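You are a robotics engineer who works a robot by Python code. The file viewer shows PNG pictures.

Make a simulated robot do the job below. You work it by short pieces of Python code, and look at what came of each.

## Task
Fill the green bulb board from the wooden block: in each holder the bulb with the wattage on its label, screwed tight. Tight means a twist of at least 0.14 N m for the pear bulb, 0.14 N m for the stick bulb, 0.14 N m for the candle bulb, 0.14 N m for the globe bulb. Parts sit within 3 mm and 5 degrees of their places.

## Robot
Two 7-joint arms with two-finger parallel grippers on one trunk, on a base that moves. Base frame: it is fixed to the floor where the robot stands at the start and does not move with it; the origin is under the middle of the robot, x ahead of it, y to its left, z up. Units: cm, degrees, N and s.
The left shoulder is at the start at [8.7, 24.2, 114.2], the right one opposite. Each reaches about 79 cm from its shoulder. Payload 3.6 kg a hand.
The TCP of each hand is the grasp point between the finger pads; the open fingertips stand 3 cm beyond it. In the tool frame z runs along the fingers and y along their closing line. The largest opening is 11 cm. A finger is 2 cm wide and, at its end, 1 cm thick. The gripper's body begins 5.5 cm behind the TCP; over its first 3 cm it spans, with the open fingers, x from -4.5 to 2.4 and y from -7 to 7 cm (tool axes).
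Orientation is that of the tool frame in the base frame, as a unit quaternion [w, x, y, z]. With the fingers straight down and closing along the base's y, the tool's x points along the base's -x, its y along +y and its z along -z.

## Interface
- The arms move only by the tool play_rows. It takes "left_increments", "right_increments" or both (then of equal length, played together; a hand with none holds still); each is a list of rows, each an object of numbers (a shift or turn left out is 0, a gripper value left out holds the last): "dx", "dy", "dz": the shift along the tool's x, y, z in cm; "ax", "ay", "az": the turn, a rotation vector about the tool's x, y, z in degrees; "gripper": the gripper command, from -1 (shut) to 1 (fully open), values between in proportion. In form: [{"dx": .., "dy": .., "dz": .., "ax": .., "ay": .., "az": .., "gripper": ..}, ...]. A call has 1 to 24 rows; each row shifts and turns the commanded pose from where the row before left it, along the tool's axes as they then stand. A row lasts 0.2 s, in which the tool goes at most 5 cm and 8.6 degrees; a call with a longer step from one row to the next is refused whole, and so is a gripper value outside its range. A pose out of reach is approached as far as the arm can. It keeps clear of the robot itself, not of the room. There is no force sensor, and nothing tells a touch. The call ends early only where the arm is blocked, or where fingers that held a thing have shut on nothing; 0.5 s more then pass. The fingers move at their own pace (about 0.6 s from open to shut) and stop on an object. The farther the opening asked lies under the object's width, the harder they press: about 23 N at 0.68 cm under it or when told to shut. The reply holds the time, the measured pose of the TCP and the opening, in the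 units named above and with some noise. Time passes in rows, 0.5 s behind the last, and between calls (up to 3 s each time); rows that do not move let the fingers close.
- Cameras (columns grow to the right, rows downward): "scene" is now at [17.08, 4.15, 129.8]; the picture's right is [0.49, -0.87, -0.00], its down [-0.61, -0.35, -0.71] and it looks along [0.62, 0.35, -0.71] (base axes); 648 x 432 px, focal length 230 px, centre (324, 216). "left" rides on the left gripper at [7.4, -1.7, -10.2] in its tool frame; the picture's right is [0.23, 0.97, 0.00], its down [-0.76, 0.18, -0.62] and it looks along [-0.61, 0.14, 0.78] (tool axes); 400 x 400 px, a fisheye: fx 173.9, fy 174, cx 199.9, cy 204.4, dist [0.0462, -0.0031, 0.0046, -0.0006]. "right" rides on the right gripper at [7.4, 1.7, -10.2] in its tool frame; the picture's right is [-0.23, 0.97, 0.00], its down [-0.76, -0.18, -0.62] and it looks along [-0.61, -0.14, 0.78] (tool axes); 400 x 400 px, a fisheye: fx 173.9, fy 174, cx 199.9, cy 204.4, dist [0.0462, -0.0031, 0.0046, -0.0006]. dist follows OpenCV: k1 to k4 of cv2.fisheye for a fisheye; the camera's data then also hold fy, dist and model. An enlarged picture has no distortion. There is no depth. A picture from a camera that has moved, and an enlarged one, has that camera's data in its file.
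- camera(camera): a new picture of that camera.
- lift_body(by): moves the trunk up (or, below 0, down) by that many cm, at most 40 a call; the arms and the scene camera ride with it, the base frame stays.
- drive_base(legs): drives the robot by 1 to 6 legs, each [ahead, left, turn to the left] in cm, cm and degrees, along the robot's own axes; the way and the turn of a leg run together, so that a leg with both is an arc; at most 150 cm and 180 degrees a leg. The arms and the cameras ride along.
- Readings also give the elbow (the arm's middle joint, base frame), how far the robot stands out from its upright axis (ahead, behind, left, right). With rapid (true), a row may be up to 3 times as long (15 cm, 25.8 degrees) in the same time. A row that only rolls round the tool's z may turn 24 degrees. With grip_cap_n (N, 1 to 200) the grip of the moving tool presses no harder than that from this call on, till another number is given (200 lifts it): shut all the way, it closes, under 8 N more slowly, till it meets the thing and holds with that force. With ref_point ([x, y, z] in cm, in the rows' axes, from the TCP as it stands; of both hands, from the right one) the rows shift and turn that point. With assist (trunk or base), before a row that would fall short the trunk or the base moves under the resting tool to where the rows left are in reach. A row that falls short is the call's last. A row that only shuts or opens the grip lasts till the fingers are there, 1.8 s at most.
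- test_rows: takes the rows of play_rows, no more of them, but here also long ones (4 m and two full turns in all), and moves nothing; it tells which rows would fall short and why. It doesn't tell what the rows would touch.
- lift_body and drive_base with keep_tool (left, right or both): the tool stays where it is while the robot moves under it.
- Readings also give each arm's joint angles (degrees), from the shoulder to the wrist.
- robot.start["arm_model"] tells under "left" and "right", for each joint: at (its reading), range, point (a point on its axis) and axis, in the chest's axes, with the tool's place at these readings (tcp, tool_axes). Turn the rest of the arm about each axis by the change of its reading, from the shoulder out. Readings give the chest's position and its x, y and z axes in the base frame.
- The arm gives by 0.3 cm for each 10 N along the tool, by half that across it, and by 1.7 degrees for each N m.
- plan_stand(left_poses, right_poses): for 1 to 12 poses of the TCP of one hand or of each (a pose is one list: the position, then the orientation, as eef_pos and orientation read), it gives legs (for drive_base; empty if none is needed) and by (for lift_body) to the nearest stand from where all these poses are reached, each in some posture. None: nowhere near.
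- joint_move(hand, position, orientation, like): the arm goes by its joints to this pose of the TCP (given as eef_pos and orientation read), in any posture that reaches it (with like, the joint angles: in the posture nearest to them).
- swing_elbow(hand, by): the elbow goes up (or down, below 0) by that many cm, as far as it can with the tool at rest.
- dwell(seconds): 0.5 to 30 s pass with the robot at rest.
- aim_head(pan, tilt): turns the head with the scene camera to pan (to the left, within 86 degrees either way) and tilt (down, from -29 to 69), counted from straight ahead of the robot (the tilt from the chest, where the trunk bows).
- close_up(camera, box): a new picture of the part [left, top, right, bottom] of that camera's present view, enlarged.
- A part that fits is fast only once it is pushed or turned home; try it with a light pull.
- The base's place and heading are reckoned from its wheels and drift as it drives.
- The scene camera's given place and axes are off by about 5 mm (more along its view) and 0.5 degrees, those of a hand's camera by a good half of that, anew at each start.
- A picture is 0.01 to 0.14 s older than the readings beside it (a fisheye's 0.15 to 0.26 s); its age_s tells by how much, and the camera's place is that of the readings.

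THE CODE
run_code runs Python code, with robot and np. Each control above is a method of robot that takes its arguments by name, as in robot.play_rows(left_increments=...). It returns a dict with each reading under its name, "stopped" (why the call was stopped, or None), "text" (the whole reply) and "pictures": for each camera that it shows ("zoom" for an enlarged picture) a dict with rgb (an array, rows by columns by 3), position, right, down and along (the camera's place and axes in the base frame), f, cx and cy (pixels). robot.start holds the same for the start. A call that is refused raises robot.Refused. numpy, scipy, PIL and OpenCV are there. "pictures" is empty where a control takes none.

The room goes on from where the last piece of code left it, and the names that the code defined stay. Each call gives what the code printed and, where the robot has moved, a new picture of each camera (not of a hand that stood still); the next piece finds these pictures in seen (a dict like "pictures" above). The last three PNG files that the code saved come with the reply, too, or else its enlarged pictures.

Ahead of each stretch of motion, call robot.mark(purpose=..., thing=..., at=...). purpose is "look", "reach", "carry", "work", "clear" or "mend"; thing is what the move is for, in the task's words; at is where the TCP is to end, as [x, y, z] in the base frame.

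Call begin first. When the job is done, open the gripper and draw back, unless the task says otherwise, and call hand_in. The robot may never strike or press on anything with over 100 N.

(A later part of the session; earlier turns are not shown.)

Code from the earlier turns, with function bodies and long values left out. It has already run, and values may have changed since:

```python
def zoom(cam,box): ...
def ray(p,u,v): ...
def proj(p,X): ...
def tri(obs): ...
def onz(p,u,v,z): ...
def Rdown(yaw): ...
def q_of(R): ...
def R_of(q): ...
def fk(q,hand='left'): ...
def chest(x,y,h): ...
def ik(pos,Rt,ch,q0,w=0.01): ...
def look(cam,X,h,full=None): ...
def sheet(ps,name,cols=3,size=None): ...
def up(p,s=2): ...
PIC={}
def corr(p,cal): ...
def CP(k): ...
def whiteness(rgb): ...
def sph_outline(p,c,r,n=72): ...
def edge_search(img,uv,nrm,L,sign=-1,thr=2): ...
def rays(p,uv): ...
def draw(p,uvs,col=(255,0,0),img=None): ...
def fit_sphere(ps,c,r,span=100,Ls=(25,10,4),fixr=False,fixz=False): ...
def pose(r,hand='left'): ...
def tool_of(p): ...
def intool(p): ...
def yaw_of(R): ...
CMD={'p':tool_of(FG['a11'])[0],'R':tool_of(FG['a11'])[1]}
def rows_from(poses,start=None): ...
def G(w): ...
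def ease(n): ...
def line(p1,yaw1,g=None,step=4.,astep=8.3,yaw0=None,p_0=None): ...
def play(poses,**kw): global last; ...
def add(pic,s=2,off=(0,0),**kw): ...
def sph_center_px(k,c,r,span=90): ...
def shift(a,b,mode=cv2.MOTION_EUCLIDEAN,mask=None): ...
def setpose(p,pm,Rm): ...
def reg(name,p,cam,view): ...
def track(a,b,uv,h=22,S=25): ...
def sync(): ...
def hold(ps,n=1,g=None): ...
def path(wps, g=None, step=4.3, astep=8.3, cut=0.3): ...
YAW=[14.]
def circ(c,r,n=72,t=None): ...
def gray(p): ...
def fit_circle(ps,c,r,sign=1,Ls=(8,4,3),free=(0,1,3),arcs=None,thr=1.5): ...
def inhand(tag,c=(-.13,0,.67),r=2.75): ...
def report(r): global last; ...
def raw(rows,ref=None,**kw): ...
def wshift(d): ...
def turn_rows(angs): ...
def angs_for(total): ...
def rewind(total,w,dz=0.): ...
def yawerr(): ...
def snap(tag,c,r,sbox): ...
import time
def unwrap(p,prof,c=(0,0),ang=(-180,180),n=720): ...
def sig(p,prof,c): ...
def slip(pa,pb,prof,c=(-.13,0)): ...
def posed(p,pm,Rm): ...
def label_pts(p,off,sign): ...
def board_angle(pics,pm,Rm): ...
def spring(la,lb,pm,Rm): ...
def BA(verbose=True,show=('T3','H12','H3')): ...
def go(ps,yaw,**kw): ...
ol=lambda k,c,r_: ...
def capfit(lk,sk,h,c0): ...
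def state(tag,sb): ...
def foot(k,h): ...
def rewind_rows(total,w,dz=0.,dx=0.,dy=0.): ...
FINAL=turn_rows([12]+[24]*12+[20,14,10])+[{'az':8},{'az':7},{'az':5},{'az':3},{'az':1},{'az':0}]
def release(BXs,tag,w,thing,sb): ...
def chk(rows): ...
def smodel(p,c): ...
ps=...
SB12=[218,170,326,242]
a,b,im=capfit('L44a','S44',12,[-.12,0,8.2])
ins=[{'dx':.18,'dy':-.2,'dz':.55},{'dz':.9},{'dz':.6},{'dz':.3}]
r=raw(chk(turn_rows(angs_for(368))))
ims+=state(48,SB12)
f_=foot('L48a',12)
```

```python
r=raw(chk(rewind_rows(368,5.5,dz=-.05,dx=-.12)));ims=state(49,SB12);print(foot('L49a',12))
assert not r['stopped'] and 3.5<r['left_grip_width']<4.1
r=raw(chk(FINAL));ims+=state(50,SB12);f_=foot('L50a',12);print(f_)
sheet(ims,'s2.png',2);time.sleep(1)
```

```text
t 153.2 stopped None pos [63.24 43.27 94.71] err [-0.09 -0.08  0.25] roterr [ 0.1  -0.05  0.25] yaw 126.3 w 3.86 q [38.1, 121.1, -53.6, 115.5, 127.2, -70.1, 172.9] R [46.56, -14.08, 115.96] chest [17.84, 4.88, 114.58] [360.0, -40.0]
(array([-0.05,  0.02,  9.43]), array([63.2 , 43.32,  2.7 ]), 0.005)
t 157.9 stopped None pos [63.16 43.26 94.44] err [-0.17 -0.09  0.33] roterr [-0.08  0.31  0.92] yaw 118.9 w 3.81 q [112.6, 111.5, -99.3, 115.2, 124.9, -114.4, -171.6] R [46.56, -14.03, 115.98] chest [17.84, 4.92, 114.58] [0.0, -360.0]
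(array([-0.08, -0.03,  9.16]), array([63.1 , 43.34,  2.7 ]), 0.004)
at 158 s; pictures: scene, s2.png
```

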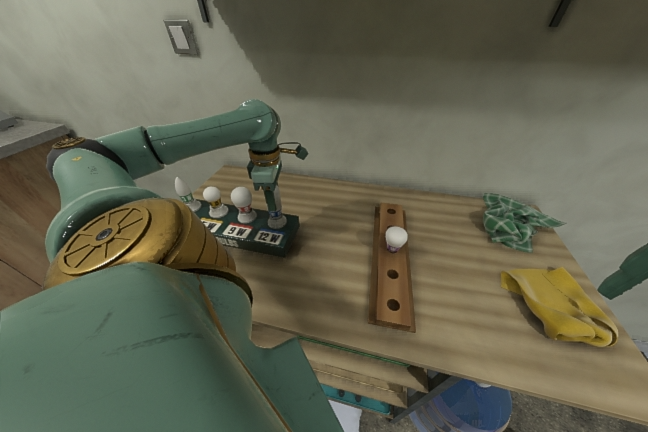

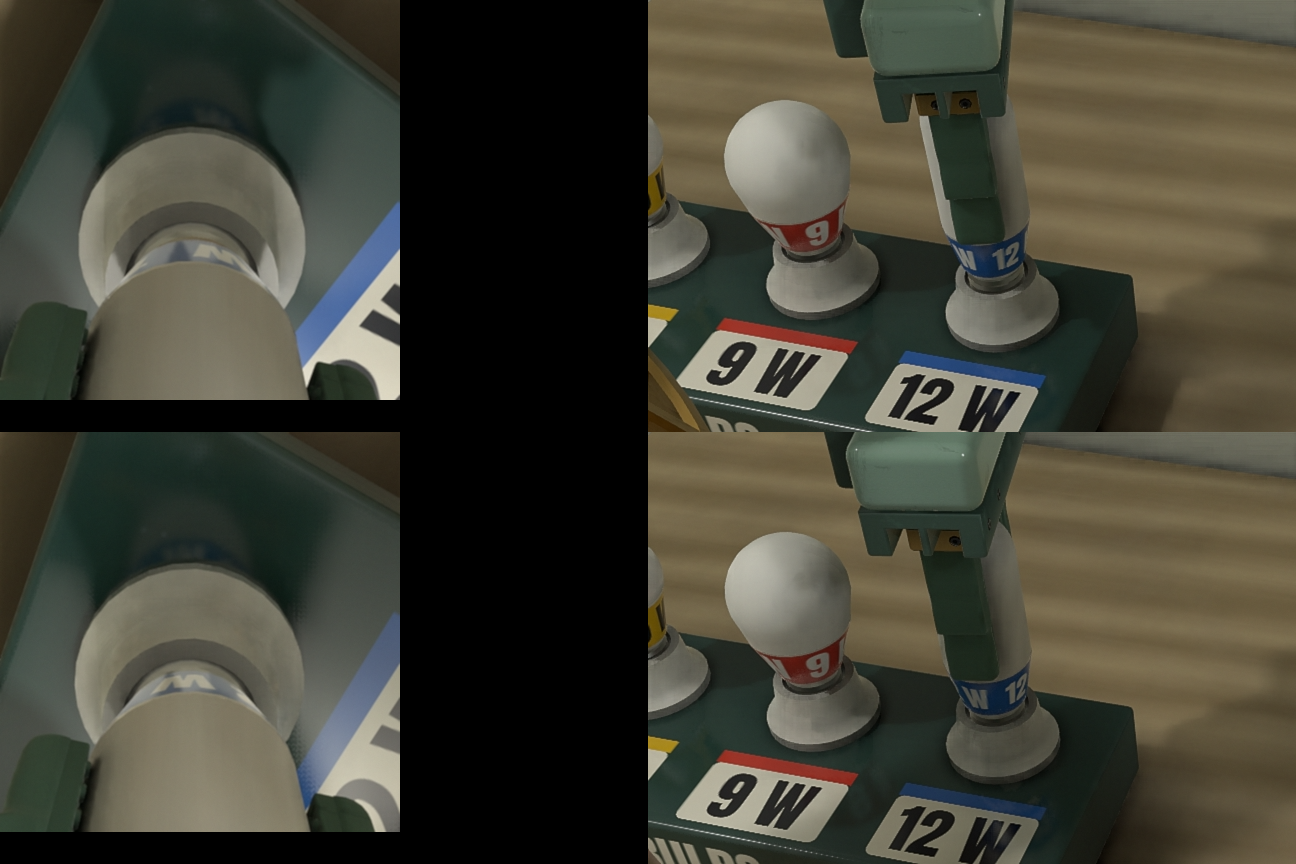

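```python
ims=release([[214,124,286,196],[222,132,292,202]],51,6.4,'stick bulb (12 W)',SB12)
sheet(ims[:3],'t2.png',3);sheet([up(ims[3])],'t3.png',1);time.sleep(1)
```

```text
t 158.6 stopped None pos [63.36 43.26 94.27] err [ 0.03 -0.09  0.16] roterr [ 0.04 -0.16 -0.1 ] yaw 117.9 w 6.4 q [112.7, 111.7, -99.5, 115.6, 124.3, -114.2, -172.5] R [46.59, -14.07, 115.95] chest [17.88, 4.89, 114.56] [0.0, -360.0]
n 33 move [ 0.06 -0.   -0.07  0.29 -0.15 -1.03] sd [0.03 0.04 0.04 0.19 0.2  0.07] -> twist 0.60 N m
at 159 s; pictures: scene, left, t2.png, t3.png
```

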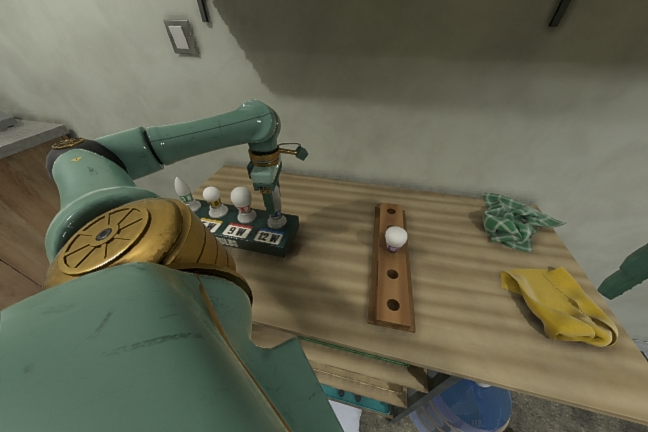

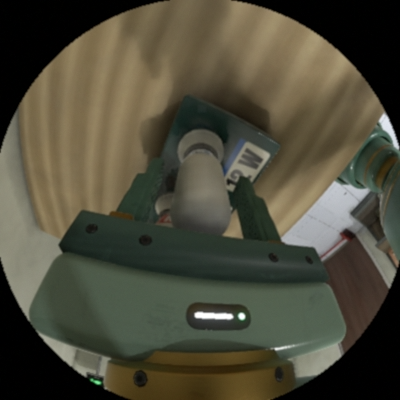

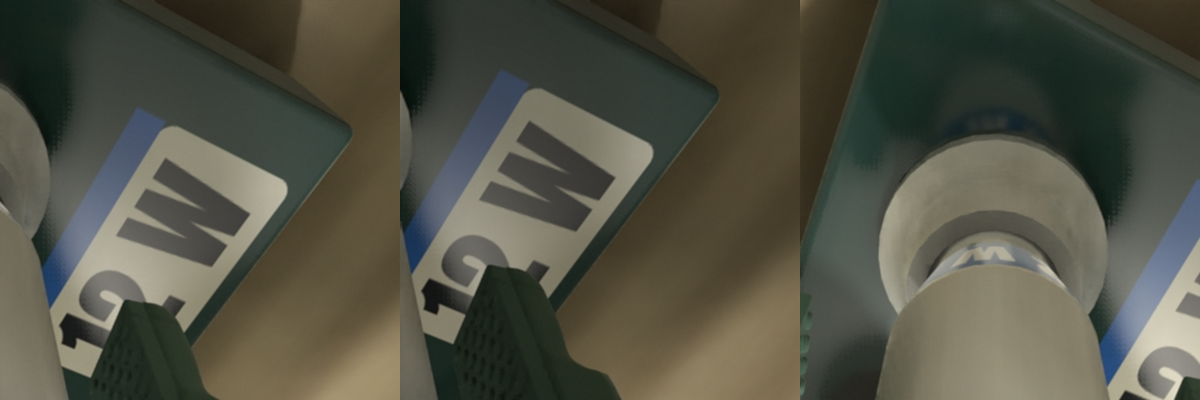

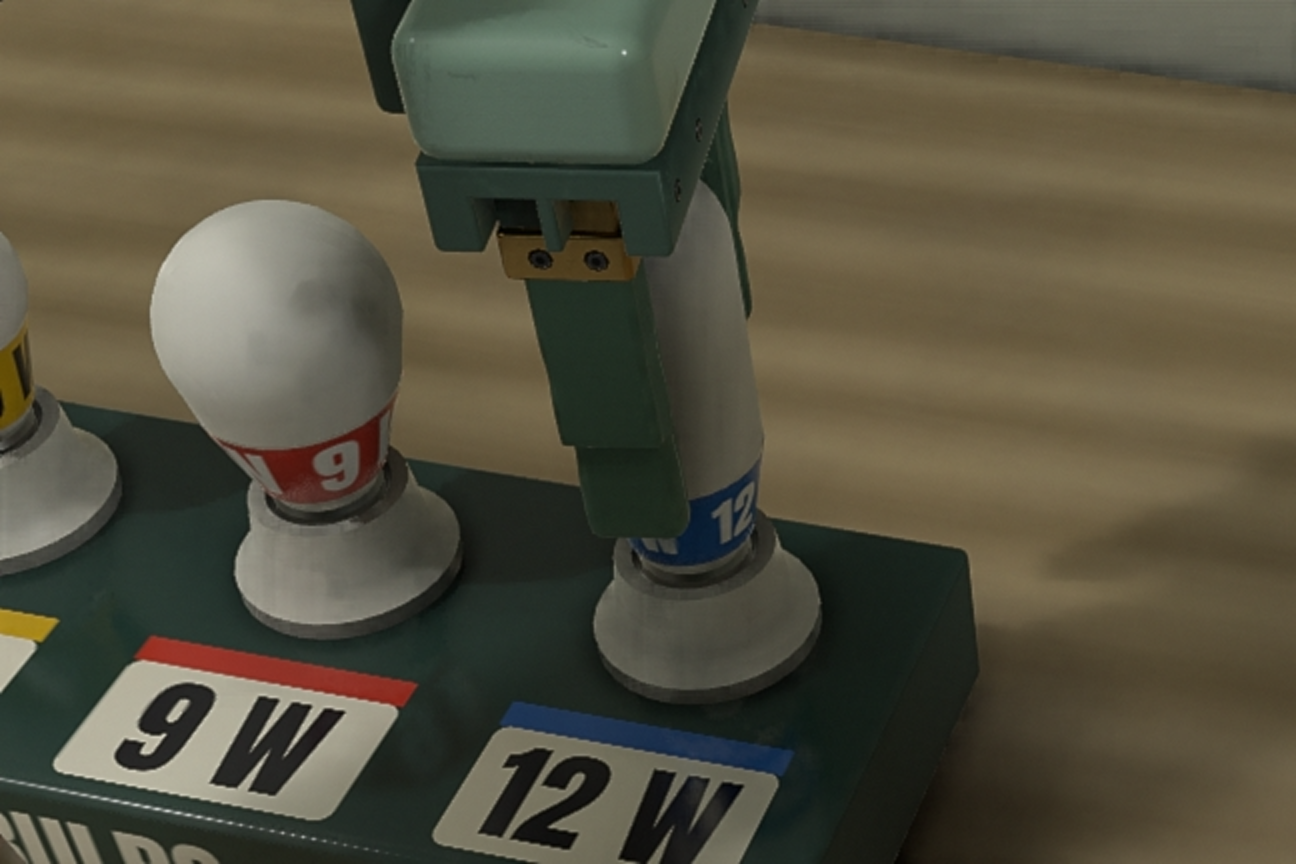

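```python
y0=YAW[0]
robot.mark(purpose='clear',thing='stick bulb (12 W)',at=[63.5,34,108])
ps=hold(path([list(CMD['p'][:2])+[101,y0+14],[63.3,42,106,y0+26],[63.5,34,108,y0+46]],g=lambda s:1 if s>.4 else None,step=4.2),1)
r=go(ps,y0+46)
fin=[zoom('scene',[165,165,309,261]),zoom('scene',[160,160,250,220]),zoom('scene',[215,170,317,238]),zoom('scene',[300,195,510,335])]
print('board shift',shift(PIC['Sb1'],zoom('scene',[205,193,313,265]),mask=np.pad(np.ones((130,220),np.uint8),((205,97),(280,148)))))
print('block shift',shift(PIC['Sblk1'],zoom('scene',[345,262,453,338]),mask=np.pad(np.ones((130,648),np.uint8),((302,0),(0,0)))))
sheet(fin,'final.png',2);time.sleep(1)
```

```text
8 rows
t 160.6 stopped None pos [ 63.43  34.   108.23] err [-0.07  0.    0.23] roterr [-0.02 -0.11  0.02] yaw 164.0 w 10.98 q [71.5, 97.9, -37.5, 117.5, 158.4, -139.5, -90.9] R [46.57, -14.05, 115.97] chest [17.85, 4.91, 114.59] [90.0, -320.0]
board shift (0.9734, array([1.07, 0.18]), 0.089)
block shift (0.9811, array([0.75, 0.5 ]), 0.036)
at 161 s; pictures: scene, left, final.png
```

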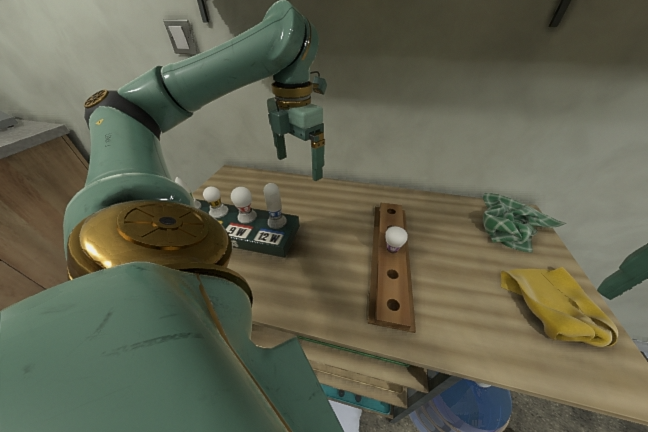

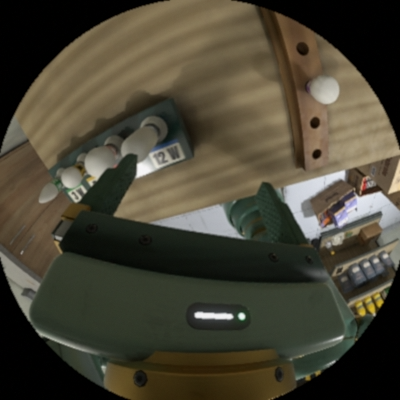

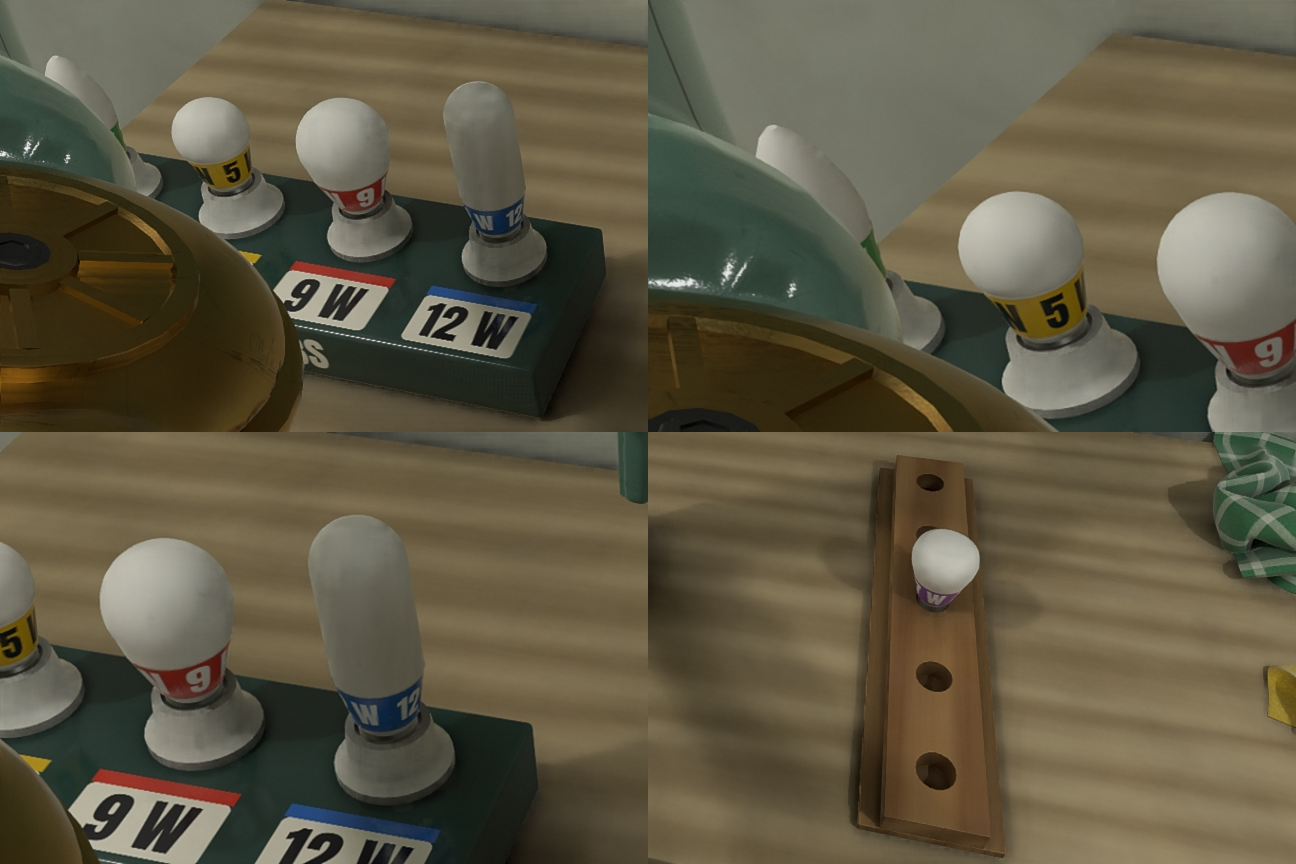

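Request:
hand_in()

```text
Handed in.
```

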